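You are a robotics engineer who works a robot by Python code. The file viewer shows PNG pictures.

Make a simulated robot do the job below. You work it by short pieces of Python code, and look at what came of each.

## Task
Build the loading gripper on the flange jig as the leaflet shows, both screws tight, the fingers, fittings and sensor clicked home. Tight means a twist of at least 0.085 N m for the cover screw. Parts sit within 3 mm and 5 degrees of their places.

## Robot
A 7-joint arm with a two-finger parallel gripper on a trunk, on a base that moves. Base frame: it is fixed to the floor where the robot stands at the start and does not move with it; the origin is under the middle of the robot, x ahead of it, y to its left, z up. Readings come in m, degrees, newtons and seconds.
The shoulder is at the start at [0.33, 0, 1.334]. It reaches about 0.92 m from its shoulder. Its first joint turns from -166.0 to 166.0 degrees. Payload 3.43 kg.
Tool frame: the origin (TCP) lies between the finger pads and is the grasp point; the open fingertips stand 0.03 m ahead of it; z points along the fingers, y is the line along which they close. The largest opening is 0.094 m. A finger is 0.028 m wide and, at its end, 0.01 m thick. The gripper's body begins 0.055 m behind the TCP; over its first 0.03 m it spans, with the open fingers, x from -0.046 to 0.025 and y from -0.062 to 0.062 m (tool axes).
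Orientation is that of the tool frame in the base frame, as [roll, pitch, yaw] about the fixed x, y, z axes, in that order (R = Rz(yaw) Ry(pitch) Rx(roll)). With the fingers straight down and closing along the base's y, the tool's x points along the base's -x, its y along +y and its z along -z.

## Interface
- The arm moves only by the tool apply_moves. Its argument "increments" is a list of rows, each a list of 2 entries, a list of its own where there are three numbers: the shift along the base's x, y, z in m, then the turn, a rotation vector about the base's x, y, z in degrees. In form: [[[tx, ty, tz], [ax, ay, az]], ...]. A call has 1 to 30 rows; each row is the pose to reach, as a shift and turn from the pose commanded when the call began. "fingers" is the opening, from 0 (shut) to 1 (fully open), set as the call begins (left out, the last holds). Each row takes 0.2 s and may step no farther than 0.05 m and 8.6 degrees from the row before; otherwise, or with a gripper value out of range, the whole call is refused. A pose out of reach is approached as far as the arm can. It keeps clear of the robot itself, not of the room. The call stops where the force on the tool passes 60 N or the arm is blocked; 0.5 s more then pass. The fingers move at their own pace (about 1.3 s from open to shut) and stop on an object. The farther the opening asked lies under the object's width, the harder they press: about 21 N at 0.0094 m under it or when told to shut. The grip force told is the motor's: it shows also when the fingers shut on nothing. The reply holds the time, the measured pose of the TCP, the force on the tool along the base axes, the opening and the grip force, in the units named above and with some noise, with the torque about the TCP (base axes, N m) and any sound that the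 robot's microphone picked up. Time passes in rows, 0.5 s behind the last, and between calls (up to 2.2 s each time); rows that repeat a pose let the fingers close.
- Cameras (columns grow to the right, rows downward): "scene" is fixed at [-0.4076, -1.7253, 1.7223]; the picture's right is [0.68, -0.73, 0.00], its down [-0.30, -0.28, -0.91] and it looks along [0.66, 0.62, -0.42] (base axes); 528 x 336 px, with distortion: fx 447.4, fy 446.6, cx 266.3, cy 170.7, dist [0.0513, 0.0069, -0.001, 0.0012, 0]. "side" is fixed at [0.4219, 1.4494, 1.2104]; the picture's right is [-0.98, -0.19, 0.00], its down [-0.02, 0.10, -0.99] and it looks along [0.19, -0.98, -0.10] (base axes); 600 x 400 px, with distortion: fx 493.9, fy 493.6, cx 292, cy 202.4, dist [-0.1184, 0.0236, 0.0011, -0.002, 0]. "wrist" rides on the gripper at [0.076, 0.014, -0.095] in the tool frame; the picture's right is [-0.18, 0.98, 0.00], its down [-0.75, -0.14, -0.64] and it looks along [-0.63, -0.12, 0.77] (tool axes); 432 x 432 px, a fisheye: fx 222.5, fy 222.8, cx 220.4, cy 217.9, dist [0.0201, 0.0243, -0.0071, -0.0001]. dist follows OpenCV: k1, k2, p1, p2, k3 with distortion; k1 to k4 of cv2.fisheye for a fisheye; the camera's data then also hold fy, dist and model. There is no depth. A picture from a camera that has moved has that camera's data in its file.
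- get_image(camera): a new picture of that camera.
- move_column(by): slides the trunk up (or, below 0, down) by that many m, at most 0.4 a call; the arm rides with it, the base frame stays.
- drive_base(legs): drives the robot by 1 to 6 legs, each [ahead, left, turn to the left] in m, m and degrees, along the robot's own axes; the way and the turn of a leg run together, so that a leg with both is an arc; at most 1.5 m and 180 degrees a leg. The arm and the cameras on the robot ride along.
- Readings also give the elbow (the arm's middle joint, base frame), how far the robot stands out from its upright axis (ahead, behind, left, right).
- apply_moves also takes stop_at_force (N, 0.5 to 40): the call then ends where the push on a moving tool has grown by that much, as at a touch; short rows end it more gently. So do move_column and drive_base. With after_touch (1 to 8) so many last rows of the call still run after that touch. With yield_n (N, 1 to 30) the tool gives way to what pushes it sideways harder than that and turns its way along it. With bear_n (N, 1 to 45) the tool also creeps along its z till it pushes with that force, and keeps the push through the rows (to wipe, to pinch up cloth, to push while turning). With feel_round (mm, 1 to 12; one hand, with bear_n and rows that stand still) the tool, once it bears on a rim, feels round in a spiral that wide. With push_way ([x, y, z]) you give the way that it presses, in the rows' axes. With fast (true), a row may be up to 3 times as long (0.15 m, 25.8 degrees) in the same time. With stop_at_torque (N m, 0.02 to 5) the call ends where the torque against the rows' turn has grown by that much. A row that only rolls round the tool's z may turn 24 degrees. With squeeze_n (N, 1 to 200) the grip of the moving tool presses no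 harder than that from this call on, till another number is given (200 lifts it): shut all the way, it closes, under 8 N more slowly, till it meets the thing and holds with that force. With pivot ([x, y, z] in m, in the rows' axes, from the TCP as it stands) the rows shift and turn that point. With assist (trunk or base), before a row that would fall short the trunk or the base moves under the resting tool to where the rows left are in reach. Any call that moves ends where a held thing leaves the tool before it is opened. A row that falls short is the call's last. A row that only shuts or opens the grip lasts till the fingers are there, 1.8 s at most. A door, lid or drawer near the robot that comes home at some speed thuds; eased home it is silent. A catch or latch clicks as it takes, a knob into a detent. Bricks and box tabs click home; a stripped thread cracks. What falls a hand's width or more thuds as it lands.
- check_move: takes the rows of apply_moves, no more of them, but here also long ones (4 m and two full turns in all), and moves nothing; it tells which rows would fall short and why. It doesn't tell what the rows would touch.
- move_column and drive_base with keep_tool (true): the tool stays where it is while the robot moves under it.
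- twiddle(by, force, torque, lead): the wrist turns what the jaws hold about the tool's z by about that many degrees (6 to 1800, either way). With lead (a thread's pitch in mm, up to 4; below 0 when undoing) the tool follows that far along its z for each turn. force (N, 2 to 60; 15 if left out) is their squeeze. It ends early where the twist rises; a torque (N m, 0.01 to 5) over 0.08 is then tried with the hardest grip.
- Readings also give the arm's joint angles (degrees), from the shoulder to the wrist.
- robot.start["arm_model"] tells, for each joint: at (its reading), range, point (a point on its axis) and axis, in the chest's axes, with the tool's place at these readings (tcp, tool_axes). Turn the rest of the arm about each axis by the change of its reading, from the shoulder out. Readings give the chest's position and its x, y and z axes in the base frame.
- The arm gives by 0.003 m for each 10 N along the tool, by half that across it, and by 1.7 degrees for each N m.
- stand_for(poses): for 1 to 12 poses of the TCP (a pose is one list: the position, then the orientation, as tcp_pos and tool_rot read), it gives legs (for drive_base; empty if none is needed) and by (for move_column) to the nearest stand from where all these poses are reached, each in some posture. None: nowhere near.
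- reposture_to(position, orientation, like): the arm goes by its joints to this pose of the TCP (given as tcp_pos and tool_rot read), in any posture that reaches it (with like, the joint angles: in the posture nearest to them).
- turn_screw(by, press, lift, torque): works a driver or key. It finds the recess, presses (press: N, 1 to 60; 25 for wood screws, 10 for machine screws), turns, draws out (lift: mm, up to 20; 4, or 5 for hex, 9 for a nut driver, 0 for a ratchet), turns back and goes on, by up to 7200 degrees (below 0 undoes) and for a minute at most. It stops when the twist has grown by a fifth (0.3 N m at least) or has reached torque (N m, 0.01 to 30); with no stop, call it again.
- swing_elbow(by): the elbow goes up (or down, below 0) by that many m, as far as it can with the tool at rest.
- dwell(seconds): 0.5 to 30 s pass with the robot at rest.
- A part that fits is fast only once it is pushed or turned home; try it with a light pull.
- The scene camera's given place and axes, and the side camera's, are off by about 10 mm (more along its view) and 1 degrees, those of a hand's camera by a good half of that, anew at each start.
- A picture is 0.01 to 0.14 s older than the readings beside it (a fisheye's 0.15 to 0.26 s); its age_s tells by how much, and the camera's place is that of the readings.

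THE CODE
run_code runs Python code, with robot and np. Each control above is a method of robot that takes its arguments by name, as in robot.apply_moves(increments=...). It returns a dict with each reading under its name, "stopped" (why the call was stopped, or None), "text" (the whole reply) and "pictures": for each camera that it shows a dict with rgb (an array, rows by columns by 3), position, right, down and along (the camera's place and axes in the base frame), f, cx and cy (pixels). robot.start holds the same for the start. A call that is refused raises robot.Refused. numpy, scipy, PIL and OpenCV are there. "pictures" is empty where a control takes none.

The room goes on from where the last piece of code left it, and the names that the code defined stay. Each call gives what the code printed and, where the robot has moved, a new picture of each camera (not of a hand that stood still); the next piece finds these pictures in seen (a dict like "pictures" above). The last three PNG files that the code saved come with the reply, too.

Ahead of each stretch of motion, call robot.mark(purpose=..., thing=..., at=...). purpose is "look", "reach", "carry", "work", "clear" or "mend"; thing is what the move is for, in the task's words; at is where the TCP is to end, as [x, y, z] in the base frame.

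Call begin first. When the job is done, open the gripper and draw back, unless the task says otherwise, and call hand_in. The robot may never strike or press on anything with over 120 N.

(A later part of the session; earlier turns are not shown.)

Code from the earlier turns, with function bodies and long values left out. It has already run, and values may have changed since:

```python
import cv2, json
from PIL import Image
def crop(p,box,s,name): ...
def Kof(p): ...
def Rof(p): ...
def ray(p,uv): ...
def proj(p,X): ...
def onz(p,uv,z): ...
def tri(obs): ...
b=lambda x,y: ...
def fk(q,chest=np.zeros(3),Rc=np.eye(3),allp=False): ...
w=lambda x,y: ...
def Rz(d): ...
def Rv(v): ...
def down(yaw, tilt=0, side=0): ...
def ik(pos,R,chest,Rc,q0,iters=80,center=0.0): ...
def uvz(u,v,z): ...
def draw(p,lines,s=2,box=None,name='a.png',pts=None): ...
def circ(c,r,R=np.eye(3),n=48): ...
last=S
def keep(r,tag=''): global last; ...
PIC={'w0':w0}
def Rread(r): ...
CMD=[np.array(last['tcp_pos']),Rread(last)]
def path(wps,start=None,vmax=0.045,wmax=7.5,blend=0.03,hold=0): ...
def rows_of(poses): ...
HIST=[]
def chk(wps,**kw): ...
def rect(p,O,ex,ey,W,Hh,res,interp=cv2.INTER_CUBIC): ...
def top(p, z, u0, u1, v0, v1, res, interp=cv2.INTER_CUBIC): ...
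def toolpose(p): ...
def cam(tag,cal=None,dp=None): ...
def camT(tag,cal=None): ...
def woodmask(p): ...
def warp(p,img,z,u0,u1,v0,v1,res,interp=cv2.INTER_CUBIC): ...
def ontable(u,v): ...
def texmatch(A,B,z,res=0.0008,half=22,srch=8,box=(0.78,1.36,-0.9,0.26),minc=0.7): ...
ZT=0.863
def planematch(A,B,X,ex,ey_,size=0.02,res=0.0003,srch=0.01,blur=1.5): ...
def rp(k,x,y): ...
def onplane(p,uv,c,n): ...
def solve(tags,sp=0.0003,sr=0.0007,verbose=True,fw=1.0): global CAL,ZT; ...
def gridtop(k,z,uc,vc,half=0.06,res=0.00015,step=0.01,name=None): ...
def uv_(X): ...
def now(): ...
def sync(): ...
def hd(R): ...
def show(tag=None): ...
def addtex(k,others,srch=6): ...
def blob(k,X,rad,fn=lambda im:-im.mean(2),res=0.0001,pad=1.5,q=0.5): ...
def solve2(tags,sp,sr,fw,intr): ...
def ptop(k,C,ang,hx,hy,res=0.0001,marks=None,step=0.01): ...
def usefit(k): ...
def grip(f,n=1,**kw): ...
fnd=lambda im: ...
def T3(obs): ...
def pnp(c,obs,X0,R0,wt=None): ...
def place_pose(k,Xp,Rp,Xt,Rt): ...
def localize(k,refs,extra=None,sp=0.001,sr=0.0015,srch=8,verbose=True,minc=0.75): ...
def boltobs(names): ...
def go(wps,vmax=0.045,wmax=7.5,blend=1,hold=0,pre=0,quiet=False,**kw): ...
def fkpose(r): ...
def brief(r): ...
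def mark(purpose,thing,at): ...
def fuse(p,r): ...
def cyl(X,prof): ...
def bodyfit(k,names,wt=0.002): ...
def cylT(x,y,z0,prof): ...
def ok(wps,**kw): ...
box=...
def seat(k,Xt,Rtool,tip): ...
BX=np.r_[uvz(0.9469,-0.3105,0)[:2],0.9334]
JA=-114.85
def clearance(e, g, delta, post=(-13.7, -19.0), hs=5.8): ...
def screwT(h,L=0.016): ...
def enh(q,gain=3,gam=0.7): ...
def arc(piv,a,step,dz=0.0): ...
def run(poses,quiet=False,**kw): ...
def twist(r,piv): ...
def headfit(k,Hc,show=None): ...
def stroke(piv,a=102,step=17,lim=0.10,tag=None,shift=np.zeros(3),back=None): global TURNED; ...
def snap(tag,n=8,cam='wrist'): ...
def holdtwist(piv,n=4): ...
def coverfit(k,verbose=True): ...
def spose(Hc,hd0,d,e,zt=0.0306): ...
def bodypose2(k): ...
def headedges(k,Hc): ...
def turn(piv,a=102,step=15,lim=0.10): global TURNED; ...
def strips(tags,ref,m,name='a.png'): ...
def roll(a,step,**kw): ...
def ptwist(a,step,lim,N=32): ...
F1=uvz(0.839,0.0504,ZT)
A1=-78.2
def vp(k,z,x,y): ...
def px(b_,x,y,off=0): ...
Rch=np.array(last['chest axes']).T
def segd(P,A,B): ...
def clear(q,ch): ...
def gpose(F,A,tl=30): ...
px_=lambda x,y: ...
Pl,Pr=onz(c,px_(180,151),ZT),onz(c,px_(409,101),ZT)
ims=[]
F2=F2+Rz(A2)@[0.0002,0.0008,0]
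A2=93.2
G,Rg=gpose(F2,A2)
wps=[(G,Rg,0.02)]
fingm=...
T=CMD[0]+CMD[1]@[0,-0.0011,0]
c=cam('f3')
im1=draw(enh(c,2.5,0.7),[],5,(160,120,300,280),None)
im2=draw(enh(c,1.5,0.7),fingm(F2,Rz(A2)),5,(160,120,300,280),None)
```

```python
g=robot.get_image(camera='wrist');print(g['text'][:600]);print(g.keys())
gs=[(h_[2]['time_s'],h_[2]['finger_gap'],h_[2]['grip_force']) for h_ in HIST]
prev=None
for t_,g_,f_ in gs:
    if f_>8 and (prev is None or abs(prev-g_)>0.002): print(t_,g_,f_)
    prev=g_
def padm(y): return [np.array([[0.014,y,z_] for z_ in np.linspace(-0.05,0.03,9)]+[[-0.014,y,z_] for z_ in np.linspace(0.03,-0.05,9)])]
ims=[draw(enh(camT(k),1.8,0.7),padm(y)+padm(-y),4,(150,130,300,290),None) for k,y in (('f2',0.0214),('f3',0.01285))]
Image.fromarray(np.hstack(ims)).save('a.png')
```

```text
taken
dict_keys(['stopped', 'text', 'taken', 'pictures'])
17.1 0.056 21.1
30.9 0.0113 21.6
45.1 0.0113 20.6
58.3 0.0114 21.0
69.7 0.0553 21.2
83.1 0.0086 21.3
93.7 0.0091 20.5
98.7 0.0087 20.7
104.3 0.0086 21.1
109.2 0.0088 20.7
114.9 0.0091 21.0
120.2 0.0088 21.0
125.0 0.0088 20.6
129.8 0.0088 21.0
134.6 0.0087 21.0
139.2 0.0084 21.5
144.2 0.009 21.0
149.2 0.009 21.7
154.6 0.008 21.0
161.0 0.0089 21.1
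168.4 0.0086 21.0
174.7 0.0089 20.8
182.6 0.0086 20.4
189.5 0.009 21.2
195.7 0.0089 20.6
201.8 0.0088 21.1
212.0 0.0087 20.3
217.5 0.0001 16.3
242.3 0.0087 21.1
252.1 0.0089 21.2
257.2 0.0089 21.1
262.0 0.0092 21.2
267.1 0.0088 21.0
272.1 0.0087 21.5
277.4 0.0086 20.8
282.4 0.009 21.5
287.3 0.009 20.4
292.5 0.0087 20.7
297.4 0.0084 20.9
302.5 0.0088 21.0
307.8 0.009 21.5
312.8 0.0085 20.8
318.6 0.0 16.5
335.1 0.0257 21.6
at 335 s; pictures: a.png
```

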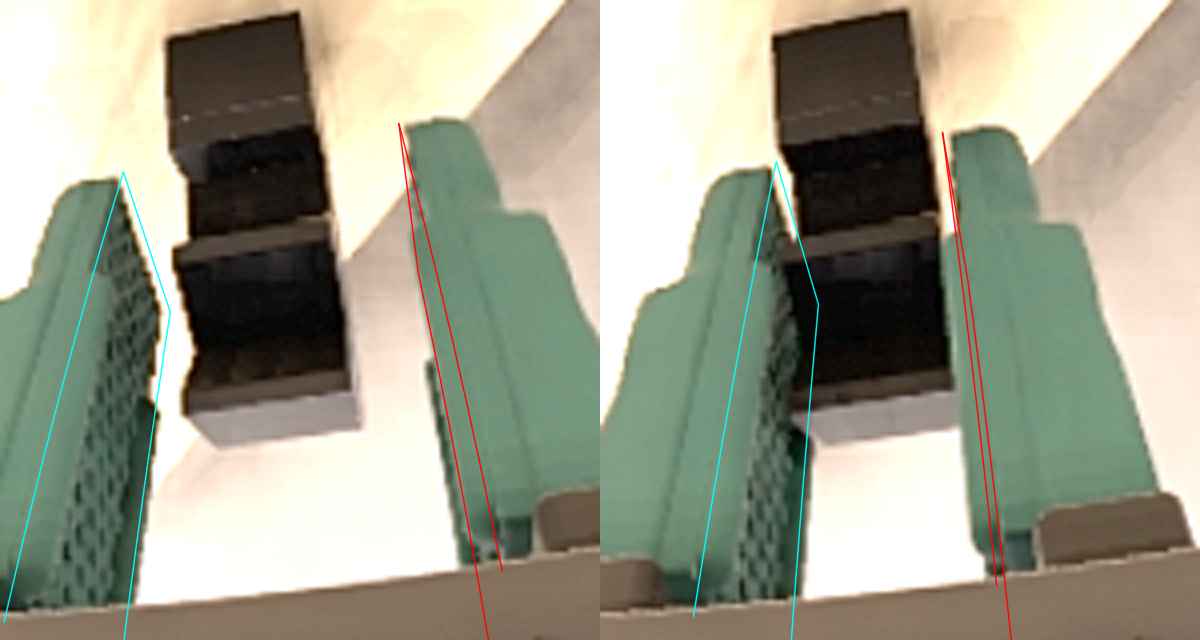

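```python
r=robot.dwell(seconds=0.5);keep(r);brief(r)
snap('f4');PIC['f4']['dp']=PIC['f3']['dp'].copy()
ims=[draw(enh(camT(k),1.8,0.7),[],4,(150,130,300,290),None) for k in ('f3','f4')]
Image.fromarray(np.hstack(ims)).save('a.png')
ims=[draw(enh(camT(k),1.8,0.7),padm(y)+padm(-y),3,(100,130,400,290),None) for k,y in (('w1',0.047),('t14',0.0))]
Image.fromarray(np.vstack(ims)).save('b.png')
```

```text
t 335.6 uvz [1327.1 -384.2  913. ] fk [1326.4 -385.   912.1] rot [-179.9, 30.0, 93.3] F [ 0.4 -0.1  0.7] T [ 0.01 -0.    0.02] gap 0.0257 grip 20.7 elbow [ 1.03 -0.08  1.13]
    mean force: [0.02, 0.94, 1.0]
    joint angles: [-23.7, 65.8, 84.2, 58.6, -82.4, -56.1, 33.1]
at 336 s; pictures: scene, wrist, side, a.png, b.png
```

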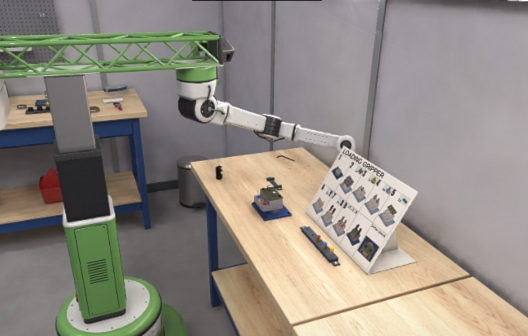

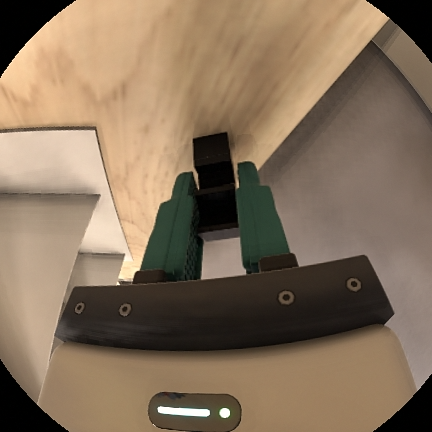

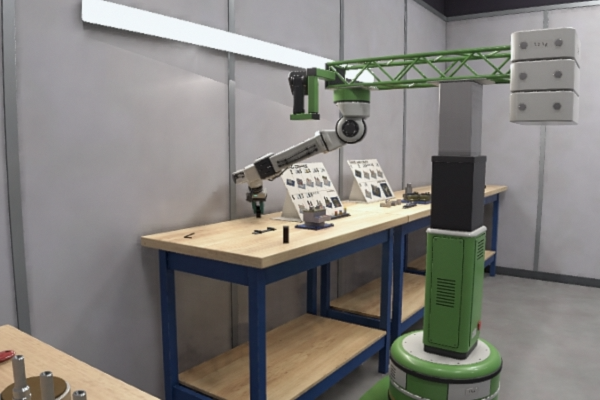

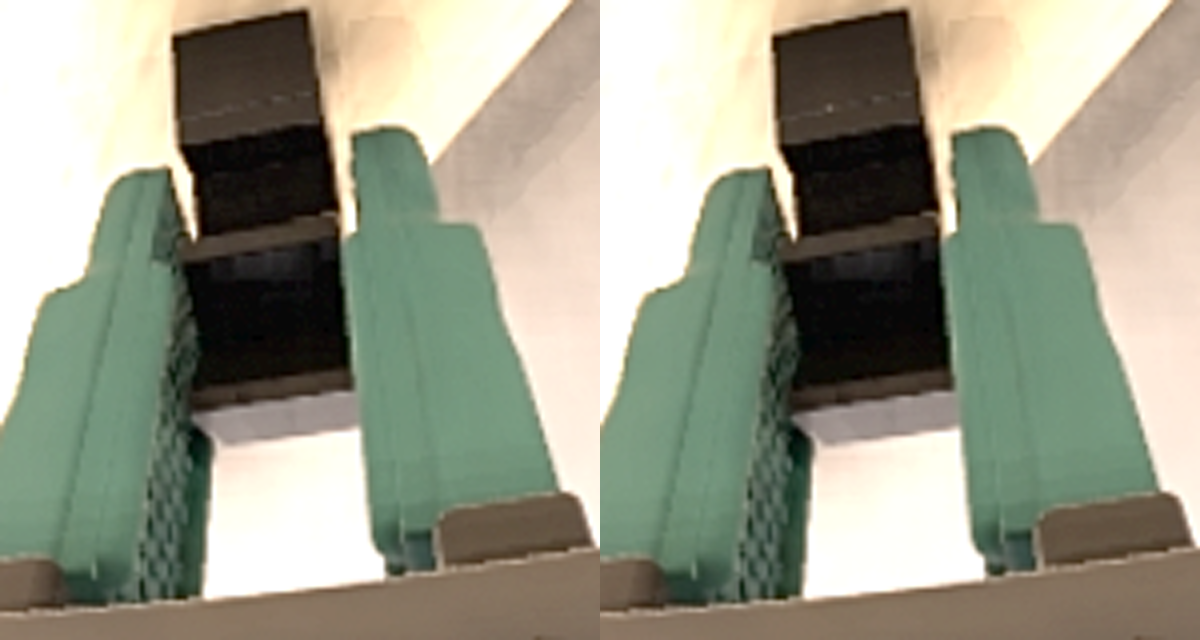

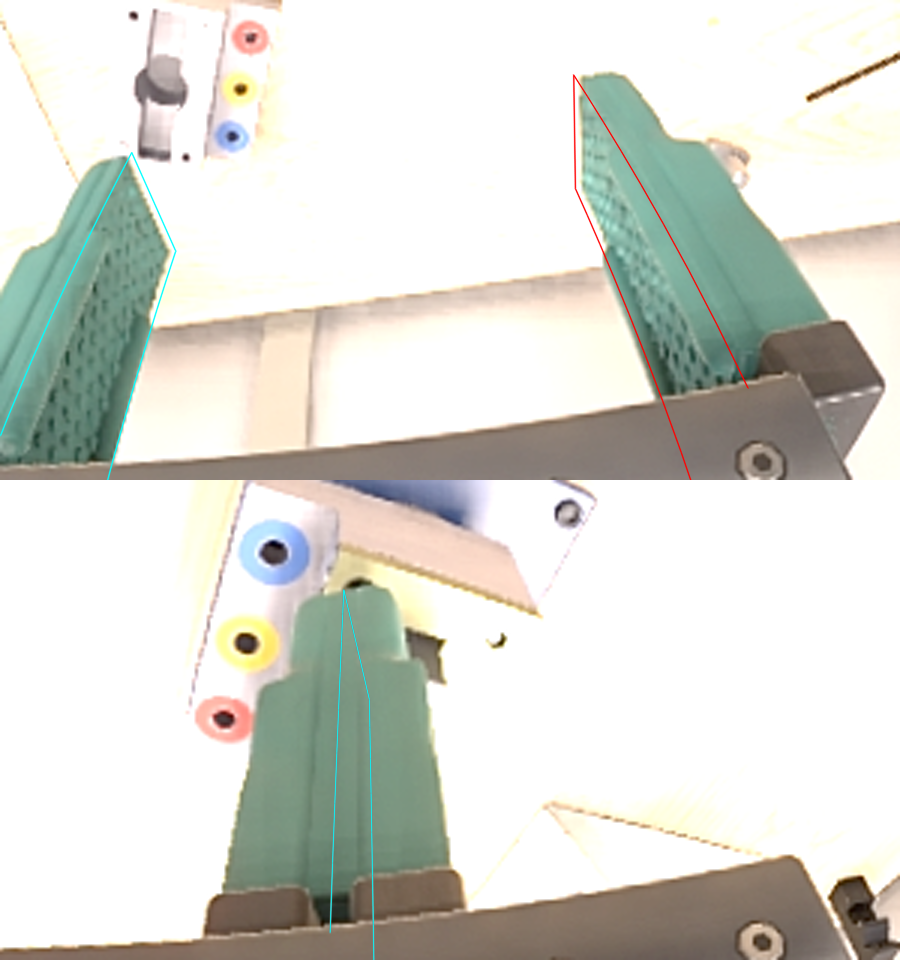

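```python
usefit('f3')
TIPF=np.array([0.025,0,0.060])
T=F2-CMD[1]@TIPF;R_=CMD[1].copy();P_=CMD[0].copy()
print(np.round(R_.T@(T-P_)*1000,1))
mark('mend','finger (the far one): grip anew on the flat pads',T)
r=run([(P_,R_)]*3+[(P_+(T-P_)*s_,R_) for s_ in (0.3,0.75,1)],fingers=0.37)
r=grip(0.0)
snap('f5');localize('f5',['w1','b1','f1','f2','f3'],sp=0.0012,sr=0.003)
c=cam('f5')
im1=draw(enh(c,2.5,0.7),[],5,(160,100,300,260),None);im2=draw(enh(c,1.5,0.7),fingm(F2,Rz(A2)),5,(160,100,300,260),None)
Image.fromarray(np.hstack([im1,im2])).save('a.png')
print('part in tool',np.round(c['R'].T@(F2-c['t'])*1000,2))
```

```text
[ -4.2  -0.  -12.4]
t 337.6 uvz [1326.2 -384.3  926.7] fk [1325.3 -383.9  925.9] rot [-179.9, 30.0, 93.3] F [ 0.2  0.4 -0.8] T [ 0.   -0.01 -0.01] gap 0.0352 grip 0.0 elbow [ 1.03 -0.08  1.14]
    joint angles: [-24.4, 66.7, 83.8, 60.4, -82.2, -57.3, 31.9]
    joints allow a turn about the tool's z of: [140.0, -200.0]
t 338.6 uvz [1326.3 -384.3  926.4] fk [1325.1 -383.6  924.8] rot [-179.9, 30.0, 93.3] F [0.1 0.2 0.6] T [-0.03 -0.06  0.02] gap 0.0221 grip 21.2 elbow [ 1.03 -0.08  1.14]
    mean force: [-0.28, 0.03, 0.11]
    joint angles: [-24.4, 66.6, 83.8, 60.3, -82.2, -57.3, 31.9]
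    joints allow a turn about the tool's z of: [140.0, -200.0]
f5 n [5, 5, 4, 5] 0 rms 0.54 dp [ 0.03  0.03 -0.08] [-0.91  0.17  0.05] sd mm [0.23 0.25 0.31] 
   tool [1324.47 -384.41  925.56] hd -86.71 lean u,v [ 13.24 -25.45]
part in tool [26.26  0.04 59.69]
at 339 s; pictures: scene, wrist, side, a.png
```

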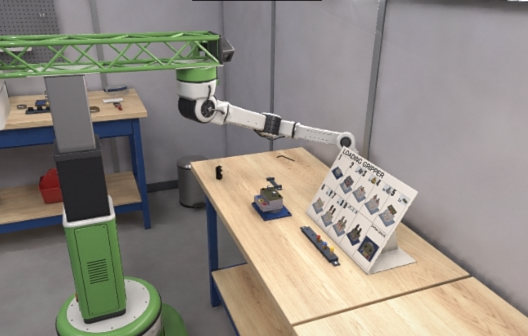

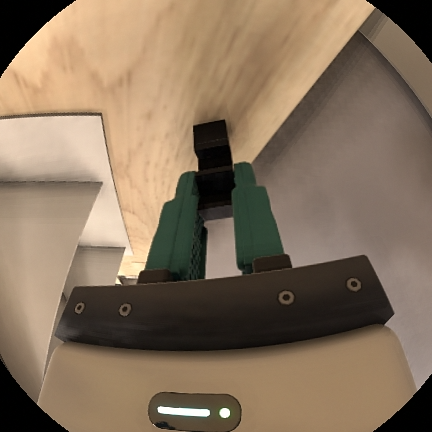

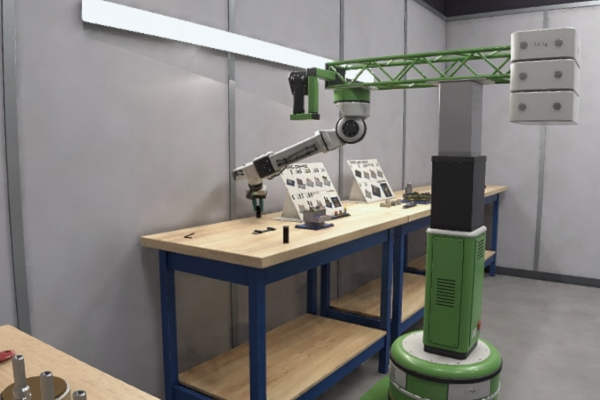

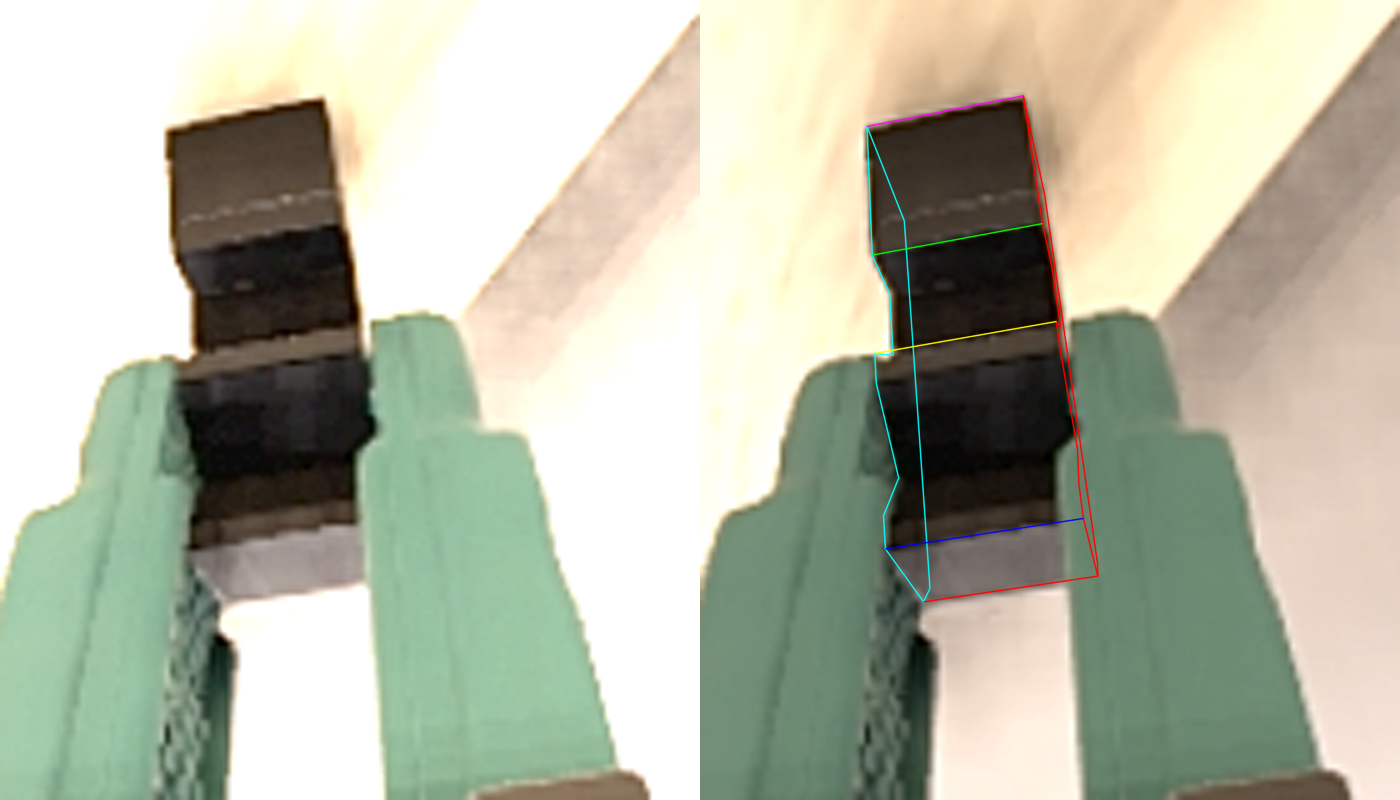

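```python
usefit('f5');c=cam('f5')
TIPF=c['R'].T@(F2-c['t']);TIPF[1]=-0.0001
upT=c['R'].T@np.array([0,0,1.]);TLF=np.degrees(np.arctan2(-upT[0],-upT[2]));print(TLF,upT)
PR=BX+Rz(JA)@[0.026,0,0];PR[2]=0.957
PL=BX+Rz(JA)@[-0.0265,0,0];PL[2]=0.957
Rp=down(JA,TLF);Hv=PR+[0,0,0.008]-Rp@TIPF
wps=[(CMD[0]+uvz(-0.004,0.008,0.035),CMD[1].copy(),0.025),(uvz(1.255,-0.295,1.02),down(-89,TLF)),(uvz(1.11,-0.275,1.05),down(-100,TLF)),(Hv+uvz(0.015,0.003,0.018),Rp),(Hv,Rp,0.012)]
q=np.array(last['joint angles']);ch=np.array(last['chest position']);mn={}
for P,R in path(wps):
    q,e,el=ik(P,R,ch,Rch,q);o=clear(q,ch)
    for n_ in o: mn[n_]=tuple(np.minimum(mn.get(n_,(999,999)),o[n_]).tolist())
print(mn,np.round(q),len(path(wps)),np.round(uv_(Hv),4))
if ok(wps):
    mark('carry','finger onto the right post',Hv-[0,0,0.026])
    r=go(wps)
    snap('f6');localize('f6',['jb3','ja4','c3','c6'],sp=0.0008,sr=0.002)
    crop(PIC['f6'],(0,0,432,432),2,'a.png')
```

```text
30.044984780599115 [-0.5007 -0.0023 -0.8656]
{'fore': (113, 36), 'wr': (56, 38), 'hand': (60, 33), 'rail': (42, 6), 'cam': (109, 82)} [-60.  69.  96. 139. -79. -73.  14.] 15 [ 0.9469 -0.3293  1.0298]
t 342.2 uvz [ 948.3 -328.1 1030.1] fk [ 948.3 -327.7 1030.8] rot [179.9, 30.0, 65.1] F [-0.  -0.4 -1.7] T [ 0.06 -0.03  0.01] gap 0.0221 grip 21.5 elbow [0.91 0.1  1.15]
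    joint angles: [-60.4, 70.8, 96.3, 138.7, -79.3, -71.0, 13.6]
    joints allow a turn about the tool's z of: [130.0, -200.0]
f6 n [24, 34, 19, 20] 0 rms 0.42 dp [ 0.07  0.15 -0.01] [-0.75 -0.02  0.88] sd mm [0.08 0.11 0.02] 
   tool [ 947.51 -328.27 1031.22] hd -114.92 lean u,v [ -0.26 -28.71]
at 342 s; pictures: scene, wrist, side, a.png
```

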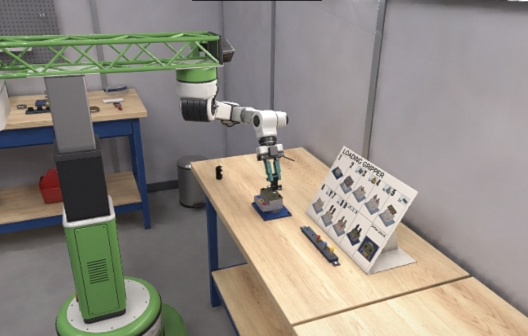

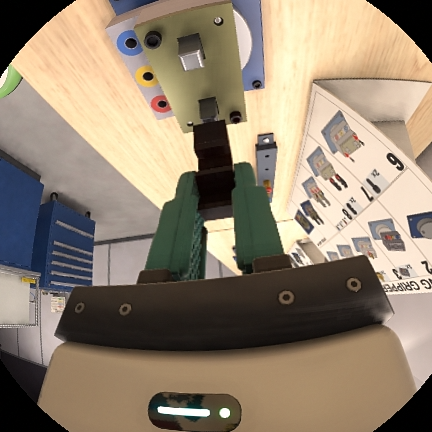

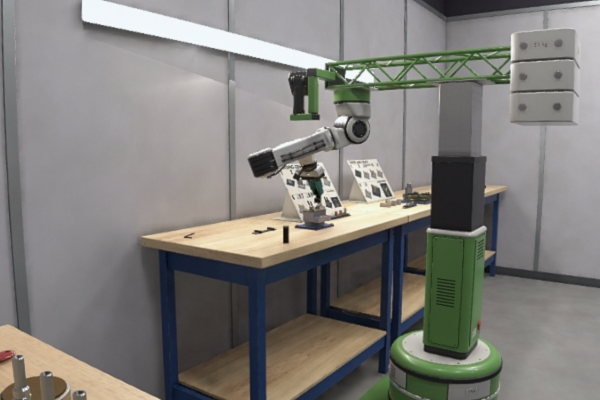

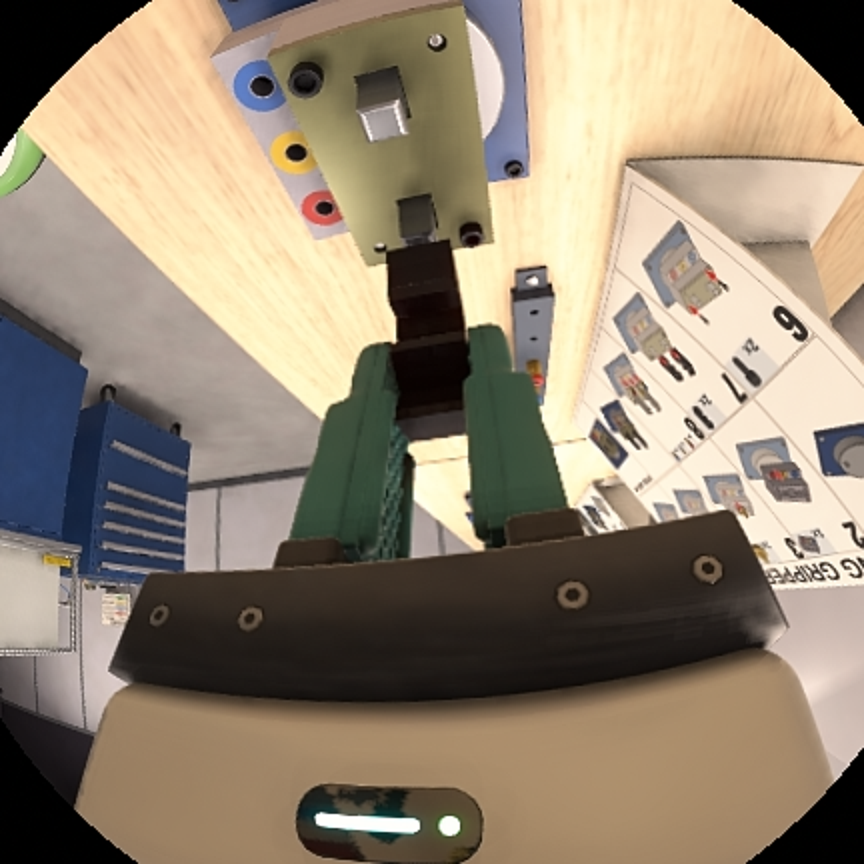

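```python
c=cam('f6')
RFT=down(0,TLF).T@Rz(180)   # part axes in the tool
def heldm(c,tip=None,RF=None): 
    return fingm(c['t']+c['R']@(TIPF if tip is None else tip),c['R']@(RFT if RF is None else RF))
def postm(P,z0=-0.018):
    return box(P,Rz(JA),0.0113,0.0113,z0,-0.001)+box(P,Rz(JA),0.0093,0.0093,0,0)[:1]
bx=(165,20,255,150)
im1=draw(enh(c,1.8,0.7),[],7,bx,None);im2=draw(enh(c,1.8,0.7),heldm(c)[:4]+postm(PR)+postm(PL),7,bx,None)
Image.fromarray(np.hstack([im1,im2])).save('a.png')
bx=(170,110,270,230)
ims=[draw(enh(cam(k),3,0.7),heldm(cam(k))[2:],6,bx,None) for k in('f5','f6')]
Image.fromarray(np.hstack(ims)).save('b.png')
X_,an_=bodypose2('f6');print(np.round(uv_(X_-BX)*1000,2),an_)
```

```text
[-3.03  0.86  0.  ] -114.59439488472138
at 342 s; pictures: a.png, b.png
```

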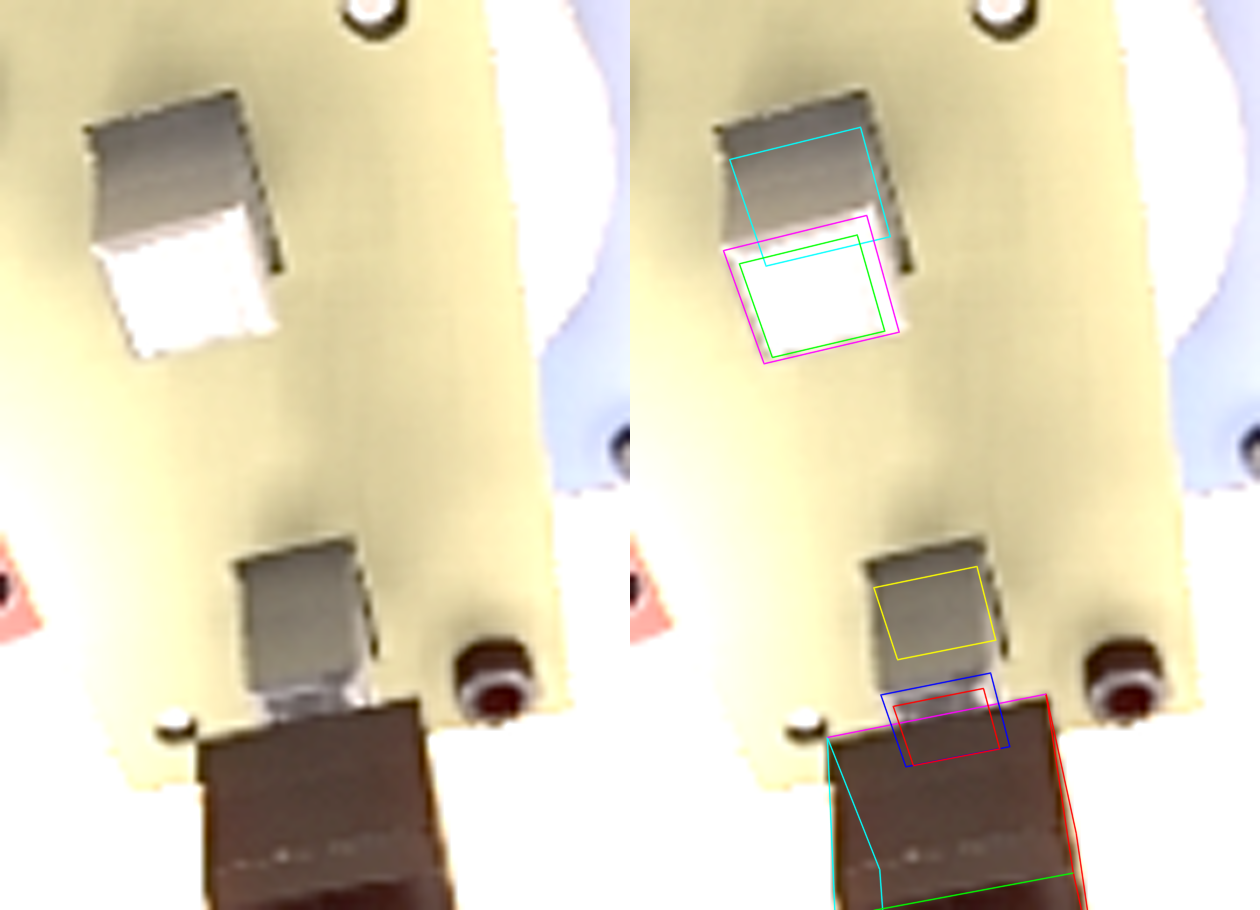

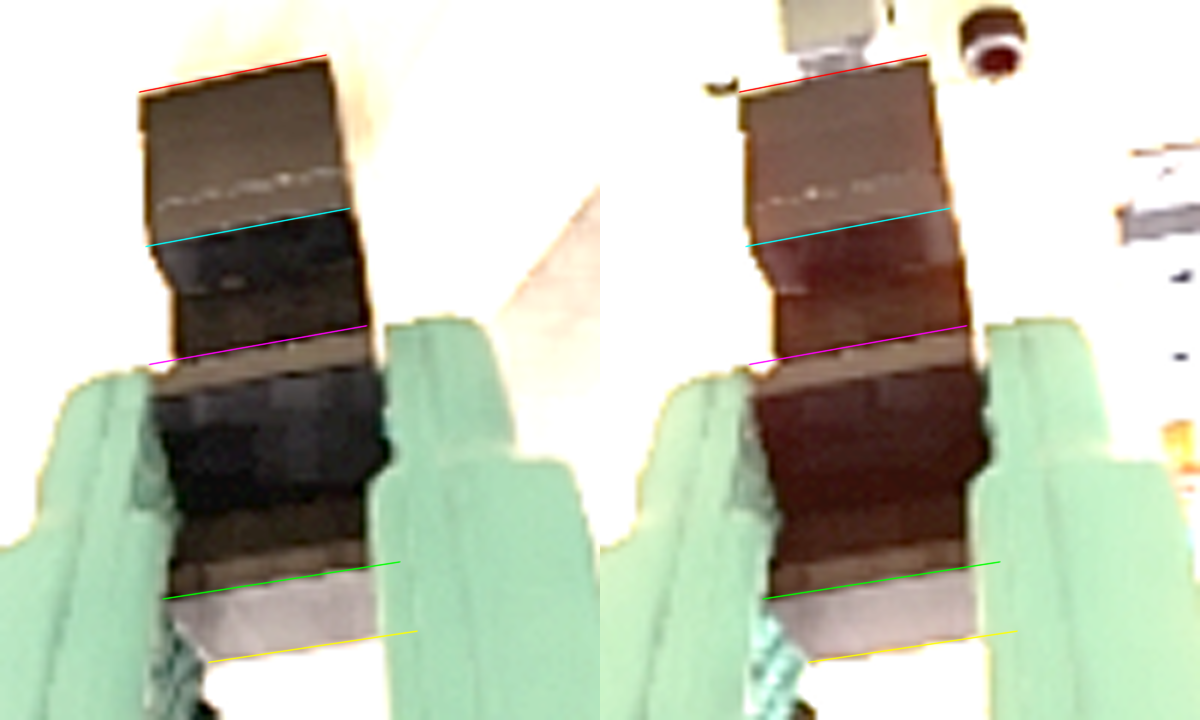

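```python
TIPF2=TIPF+RFT@[-0.00045,0,0]
PRt=PR+uvz(0.0002,0,0)
Rp=down(JA+0.05,TLF)
T=seat('f6',PRt+[0,0,0.004],Rp,TIPF2)
wps=[(T,Rp,0.003),(T-[0,0,0.009],Rp,0.0013)]
mark('work','push the finger onto the right post',T-[0,0,0.022])
r=go(wps,stop_at_force=3)
snap('f7');localize('f7',['jb3','ja4','c3','f6'],sp=0.0008,sr=0.002)
c=cam('f7');print('base',np.round(uv_(c['t']+c['R']@TIPF2-PRt)*1000,2))
bx=(165,30,265,230)
im1=draw(enh(c,1.8,0.7),[],5,bx,None);im2=draw(enh(c,1.8,0.7),heldm(c)[2:]+postm(PR),5,bx,None)
Image.fromarray(np.hstack([im1,im2])).save('a.png')
```

```text
shift mm [-0.43 -0.63 -5.41] turn [ 0.02 -0.05  0.15]
t 344.6 uvz [ 947.8 -328.3 1020.6] fk [ 948.  -328.9 1020.5] rot [179.9, 30.0, 65.1] F [ 0.   0.  -1.6] T [ 0.02 -0.01  0.  ] gap 0.0221 grip 21.1 elbow [0.9  0.1  1.15]
    joint angles: [-60.8, 69.9, 98.0, 138.3, -77.7, -70.5, 14.2]
    joints allow a turn about the tool's z of: [120.0, -200.0]
    stopped in row 10: the force on the tool changed by as much as was asked; the commanded pose now lies on the row's line, as far along as the tool got
f7 n [23, 33, 16, 48] 0 rms 0.37 dp [0.03 0.11 0.04] [-0.58 -0.4   0.69] sd mm [0.06 0.07 0.02] 
   tool [ 947.29 -329.16 1020.97] hd -114.94 lean u,v [ -0.22 -28.7 ]
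base [ 0.18 -0.28 -0.85]
at 345 s; pictures: scene, wrist, side, a.png
```

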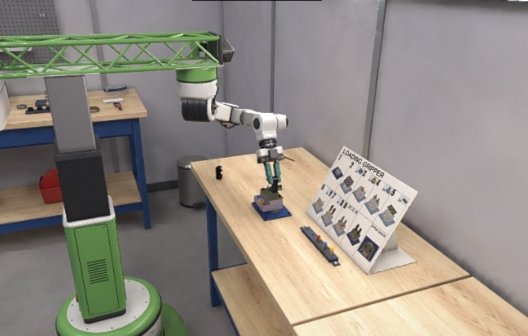

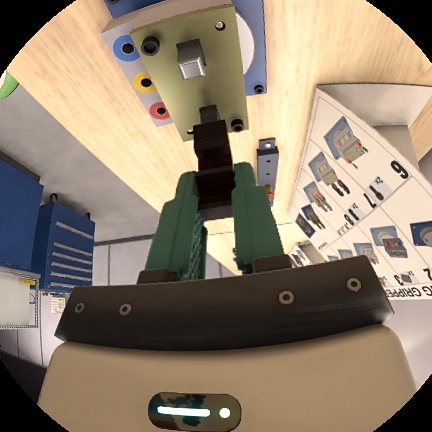

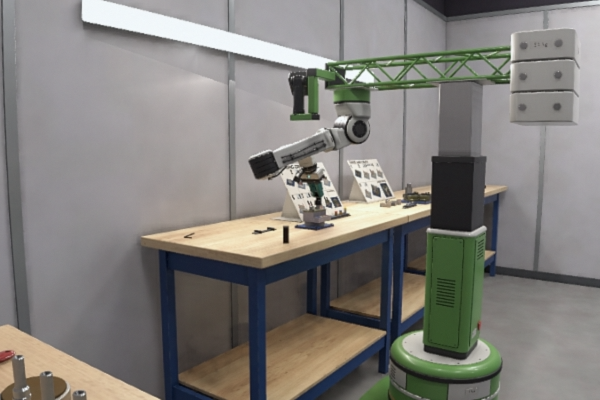

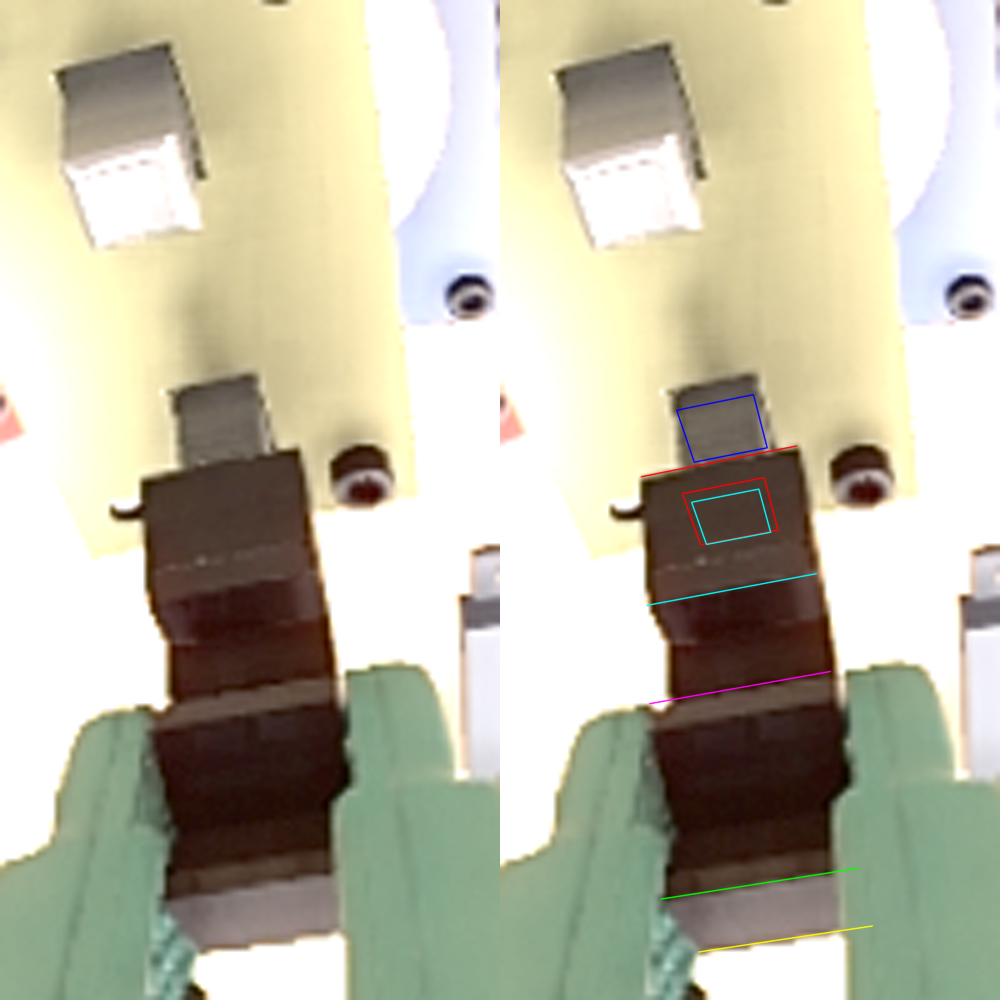

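```python
usefit('f7')
T=CMD[0]+uvz(-0.0001,0.0002,0)
r=go([(T-[0,0,0.007],CMD[1].copy(),0.0012)],stop_at_force=6)
snap('f8');localize('f8',['jb3','ja4','c3','f6'],sp=0.0008,sr=0.002)
c=cam('f8');print('base',np.round(uv_(c['t']+c['R']@TIPF2-PRt)*1000,2))
bx=(165,30,265,230)
im1=draw(enh(c,1.8,0.7),[],5,bx,None);im2=draw(enh(c,1.8,0.7),heldm(c)[2:]+postm(PR),5,bx,None)
Image.fromarray(np.hstack([im1,im2])).save('a.png')
```

```text
t 346.7 uvz [ 946.6 -327.3 1014.1] fk [ 947.9 -328.4 1012.8] rot [180.0, 30.0, 65.0] F [-1.5  0.6 -1.4] T [ 0.02 -0.01 -0.01] gap 0.0221 grip 20.7 elbow [0.9  0.1  1.14]
    joint angles: [-61.3, 69.3, 99.3, 137.9, -76.7, -70.1, 14.9]
    joints allow a turn about the tool's z of: [120.0, -200.0]
f8 n [24, 30, 16, 43] 0 rms 0.42 dp [0.03 0.02 0.03] [-1.53 -0.94  1.  ] sd mm [0.07 0.07 0.02] 
   tool [ 946.54 -329.95 1014.31] hd -114.97 lean u,v [ -0.18 -28.72]
base [-0.51 -1.1  -7.5 ]
at 347 s; pictures: scene, wrist, side, a.png
```

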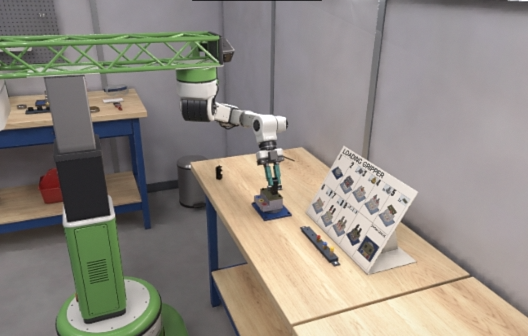

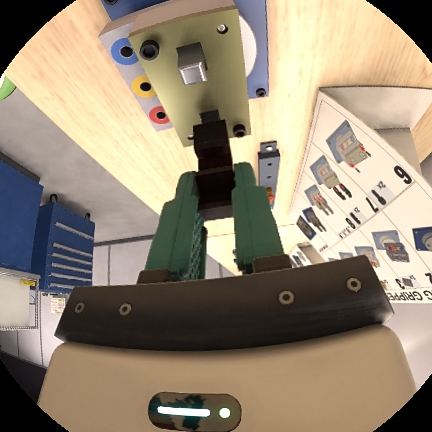

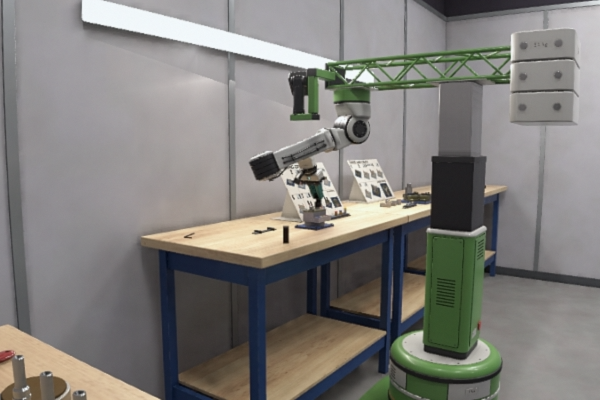

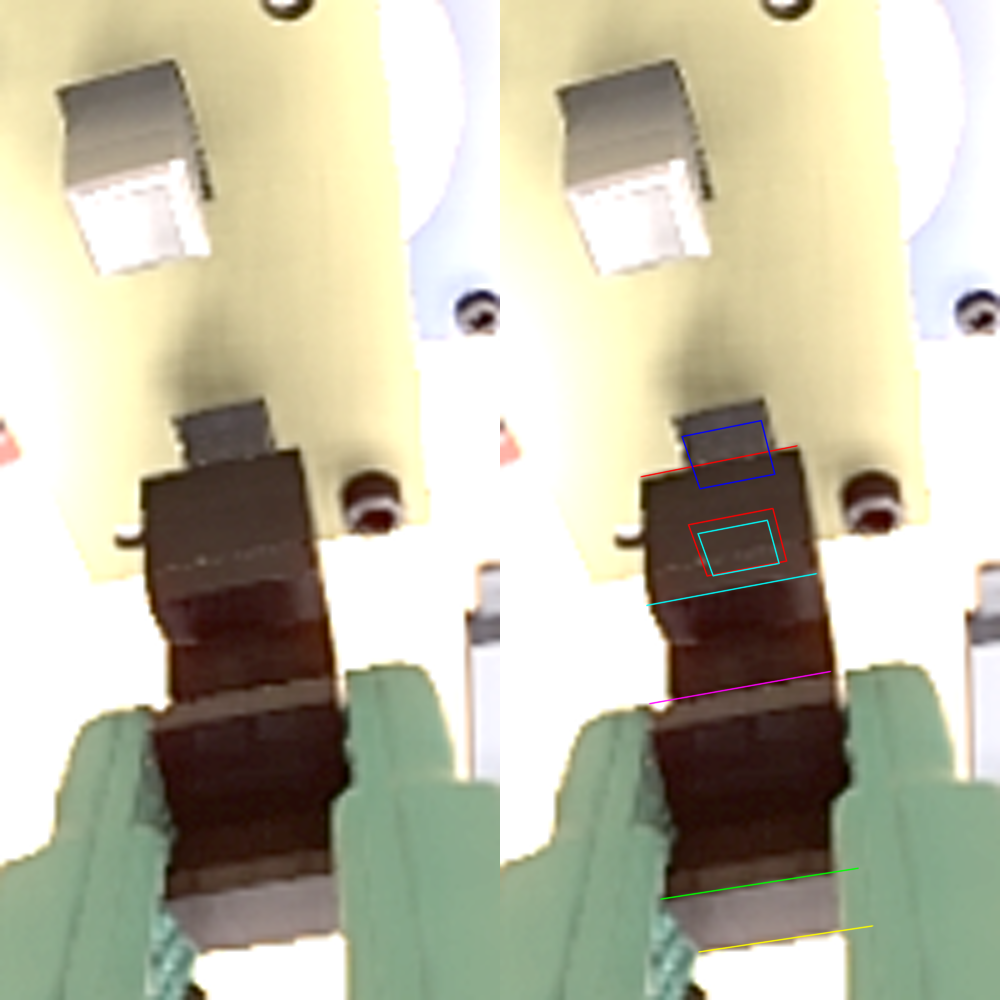

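```python
T=CMD[0].copy()
r=go([(T-[0,0,0.006],CMD[1].copy(),0.002),(T-[0,0,0.018],CMD[1].copy(),0.001)],stop_at_force=14)
snap('f9');localize('f9',['jb3','ja4','c3','f6'],sp=0.0008,sr=0.002)
c=cam('f9');print('base',np.round(uv_(c['t']+c['R']@TIPF2-PRt)*1000,2))
bx=(165,30,265,230)
im1=draw(enh(c,1.8,0.7),[],5,bx,None);im2=draw(enh(c,1.8,0.7),heldm(c)[2:]+postm(PR),5,bx,None)
Image.fromarray(np.hstack([im1,im2])).save('a.png')
```

```text
t 349.9 uvz [ 948.9 -327.6 1003.8] fk [ 947.9 -328.9 1004.5] rot [179.9, 30.0, 65.1] F [-1.   0.3 -1.8] T [ 0.03 -0.01  0.04] gap 0.0221 grip 20.7 elbow [0.9  0.1  1.14]
    joint angles: [-61.6, 68.7, 100.6, 137.5, -75.5, -69.7, 15.5]
    joints allow a turn about the tool's z of: [110.0, -200.0]
    heard: snap
    stopped in row 13: the force on the tool changed by as much as was asked; the commanded pose now lies on the row's line, as far along as the tool got
f9 n [23, 33, 19, 42] 0 rms 0.39 dp [0.03 0.12 0.09] [-1.13  0.15  0.68] sd mm [0.06 0.08 0.02] 
   tool [ 947.03 -329.2  1005.18] hd -114.91 lean u,v [ -0.19 -28.69]
base [ -0.05  -0.3  -16.64]
at 350 s; pictures: scene, wrist, side, a.png
```

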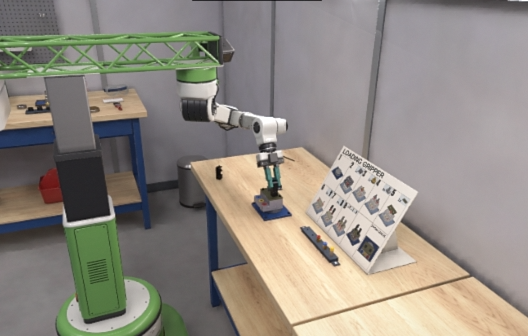

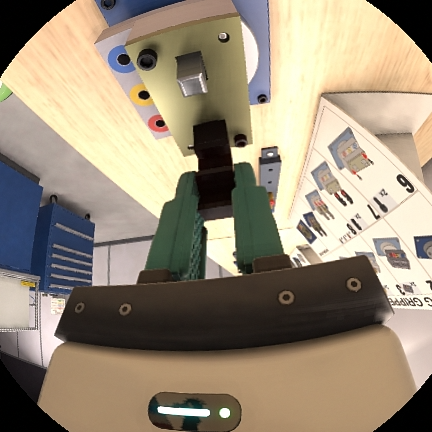

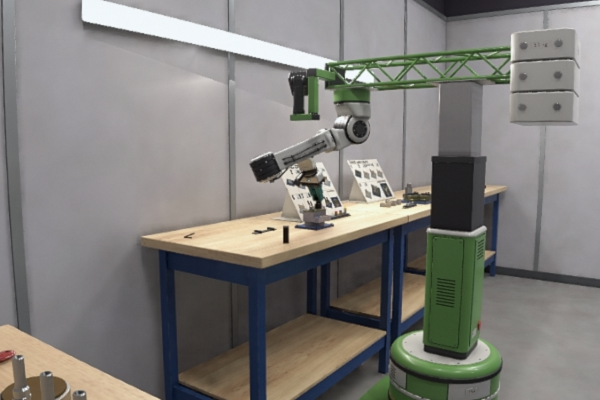

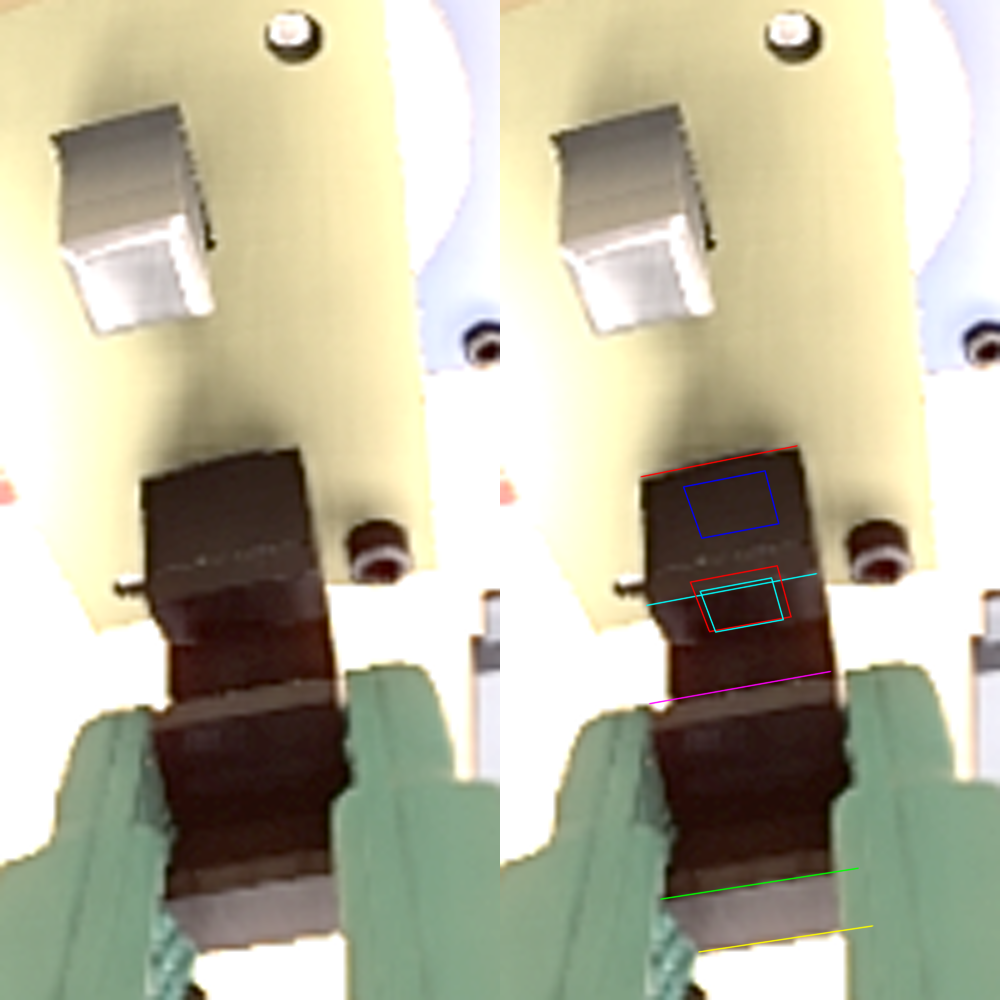

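```python
T=CMD[0].copy()
mark('work','try the finger with a light pull',T+[0,0,0.002])
r=go([(T+[0,0,0.004],CMD[1].copy(),0.0008)],stop_at_force=4,hold=2)
snap('f10');localize('f10',['jb3','ja4','c3','f6'],sp=0.0008,sr=0.002)
c=cam('f10');print('base',np.round(uv_(c['t']+c['R']@TIPF2-PRt)*1000,2))
```

```text
t 351.3 uvz [ 949.  -327.9 1004.1] fk [ 948.2 -329.  1004.9] rot [180.0, 30.0, 65.1] F [-0.5 -0.1 -2.4] T [0.02 0.06 0.  ] gap 0.0221 grip 21.3 elbow [0.9  0.09 1.14]
    joint angles: [-61.5, 68.7, 100.5, 137.4, -75.6, -69.8, 15.5]
    joints allow a turn about the tool's z of: [110.0, -200.0]
    stopped in row 5: the force on the tool changed by as much as was asked; the commanded pose now lies on the row's line, as far along as the tool got
f10 n [21, 31, 17, 41] 0 rms 0.4 dp [0.03 0.14 0.06] [-1.35 -0.09  0.66] sd mm [0.07 0.08 0.02] 
   tool [ 947.19 -329.71 1005.51] hd -114.89 lean u,v [ -0.29 -28.68]
base [  0.    -0.81 -16.3 ]
at 351 s; pictures: scene, wrist, side
```

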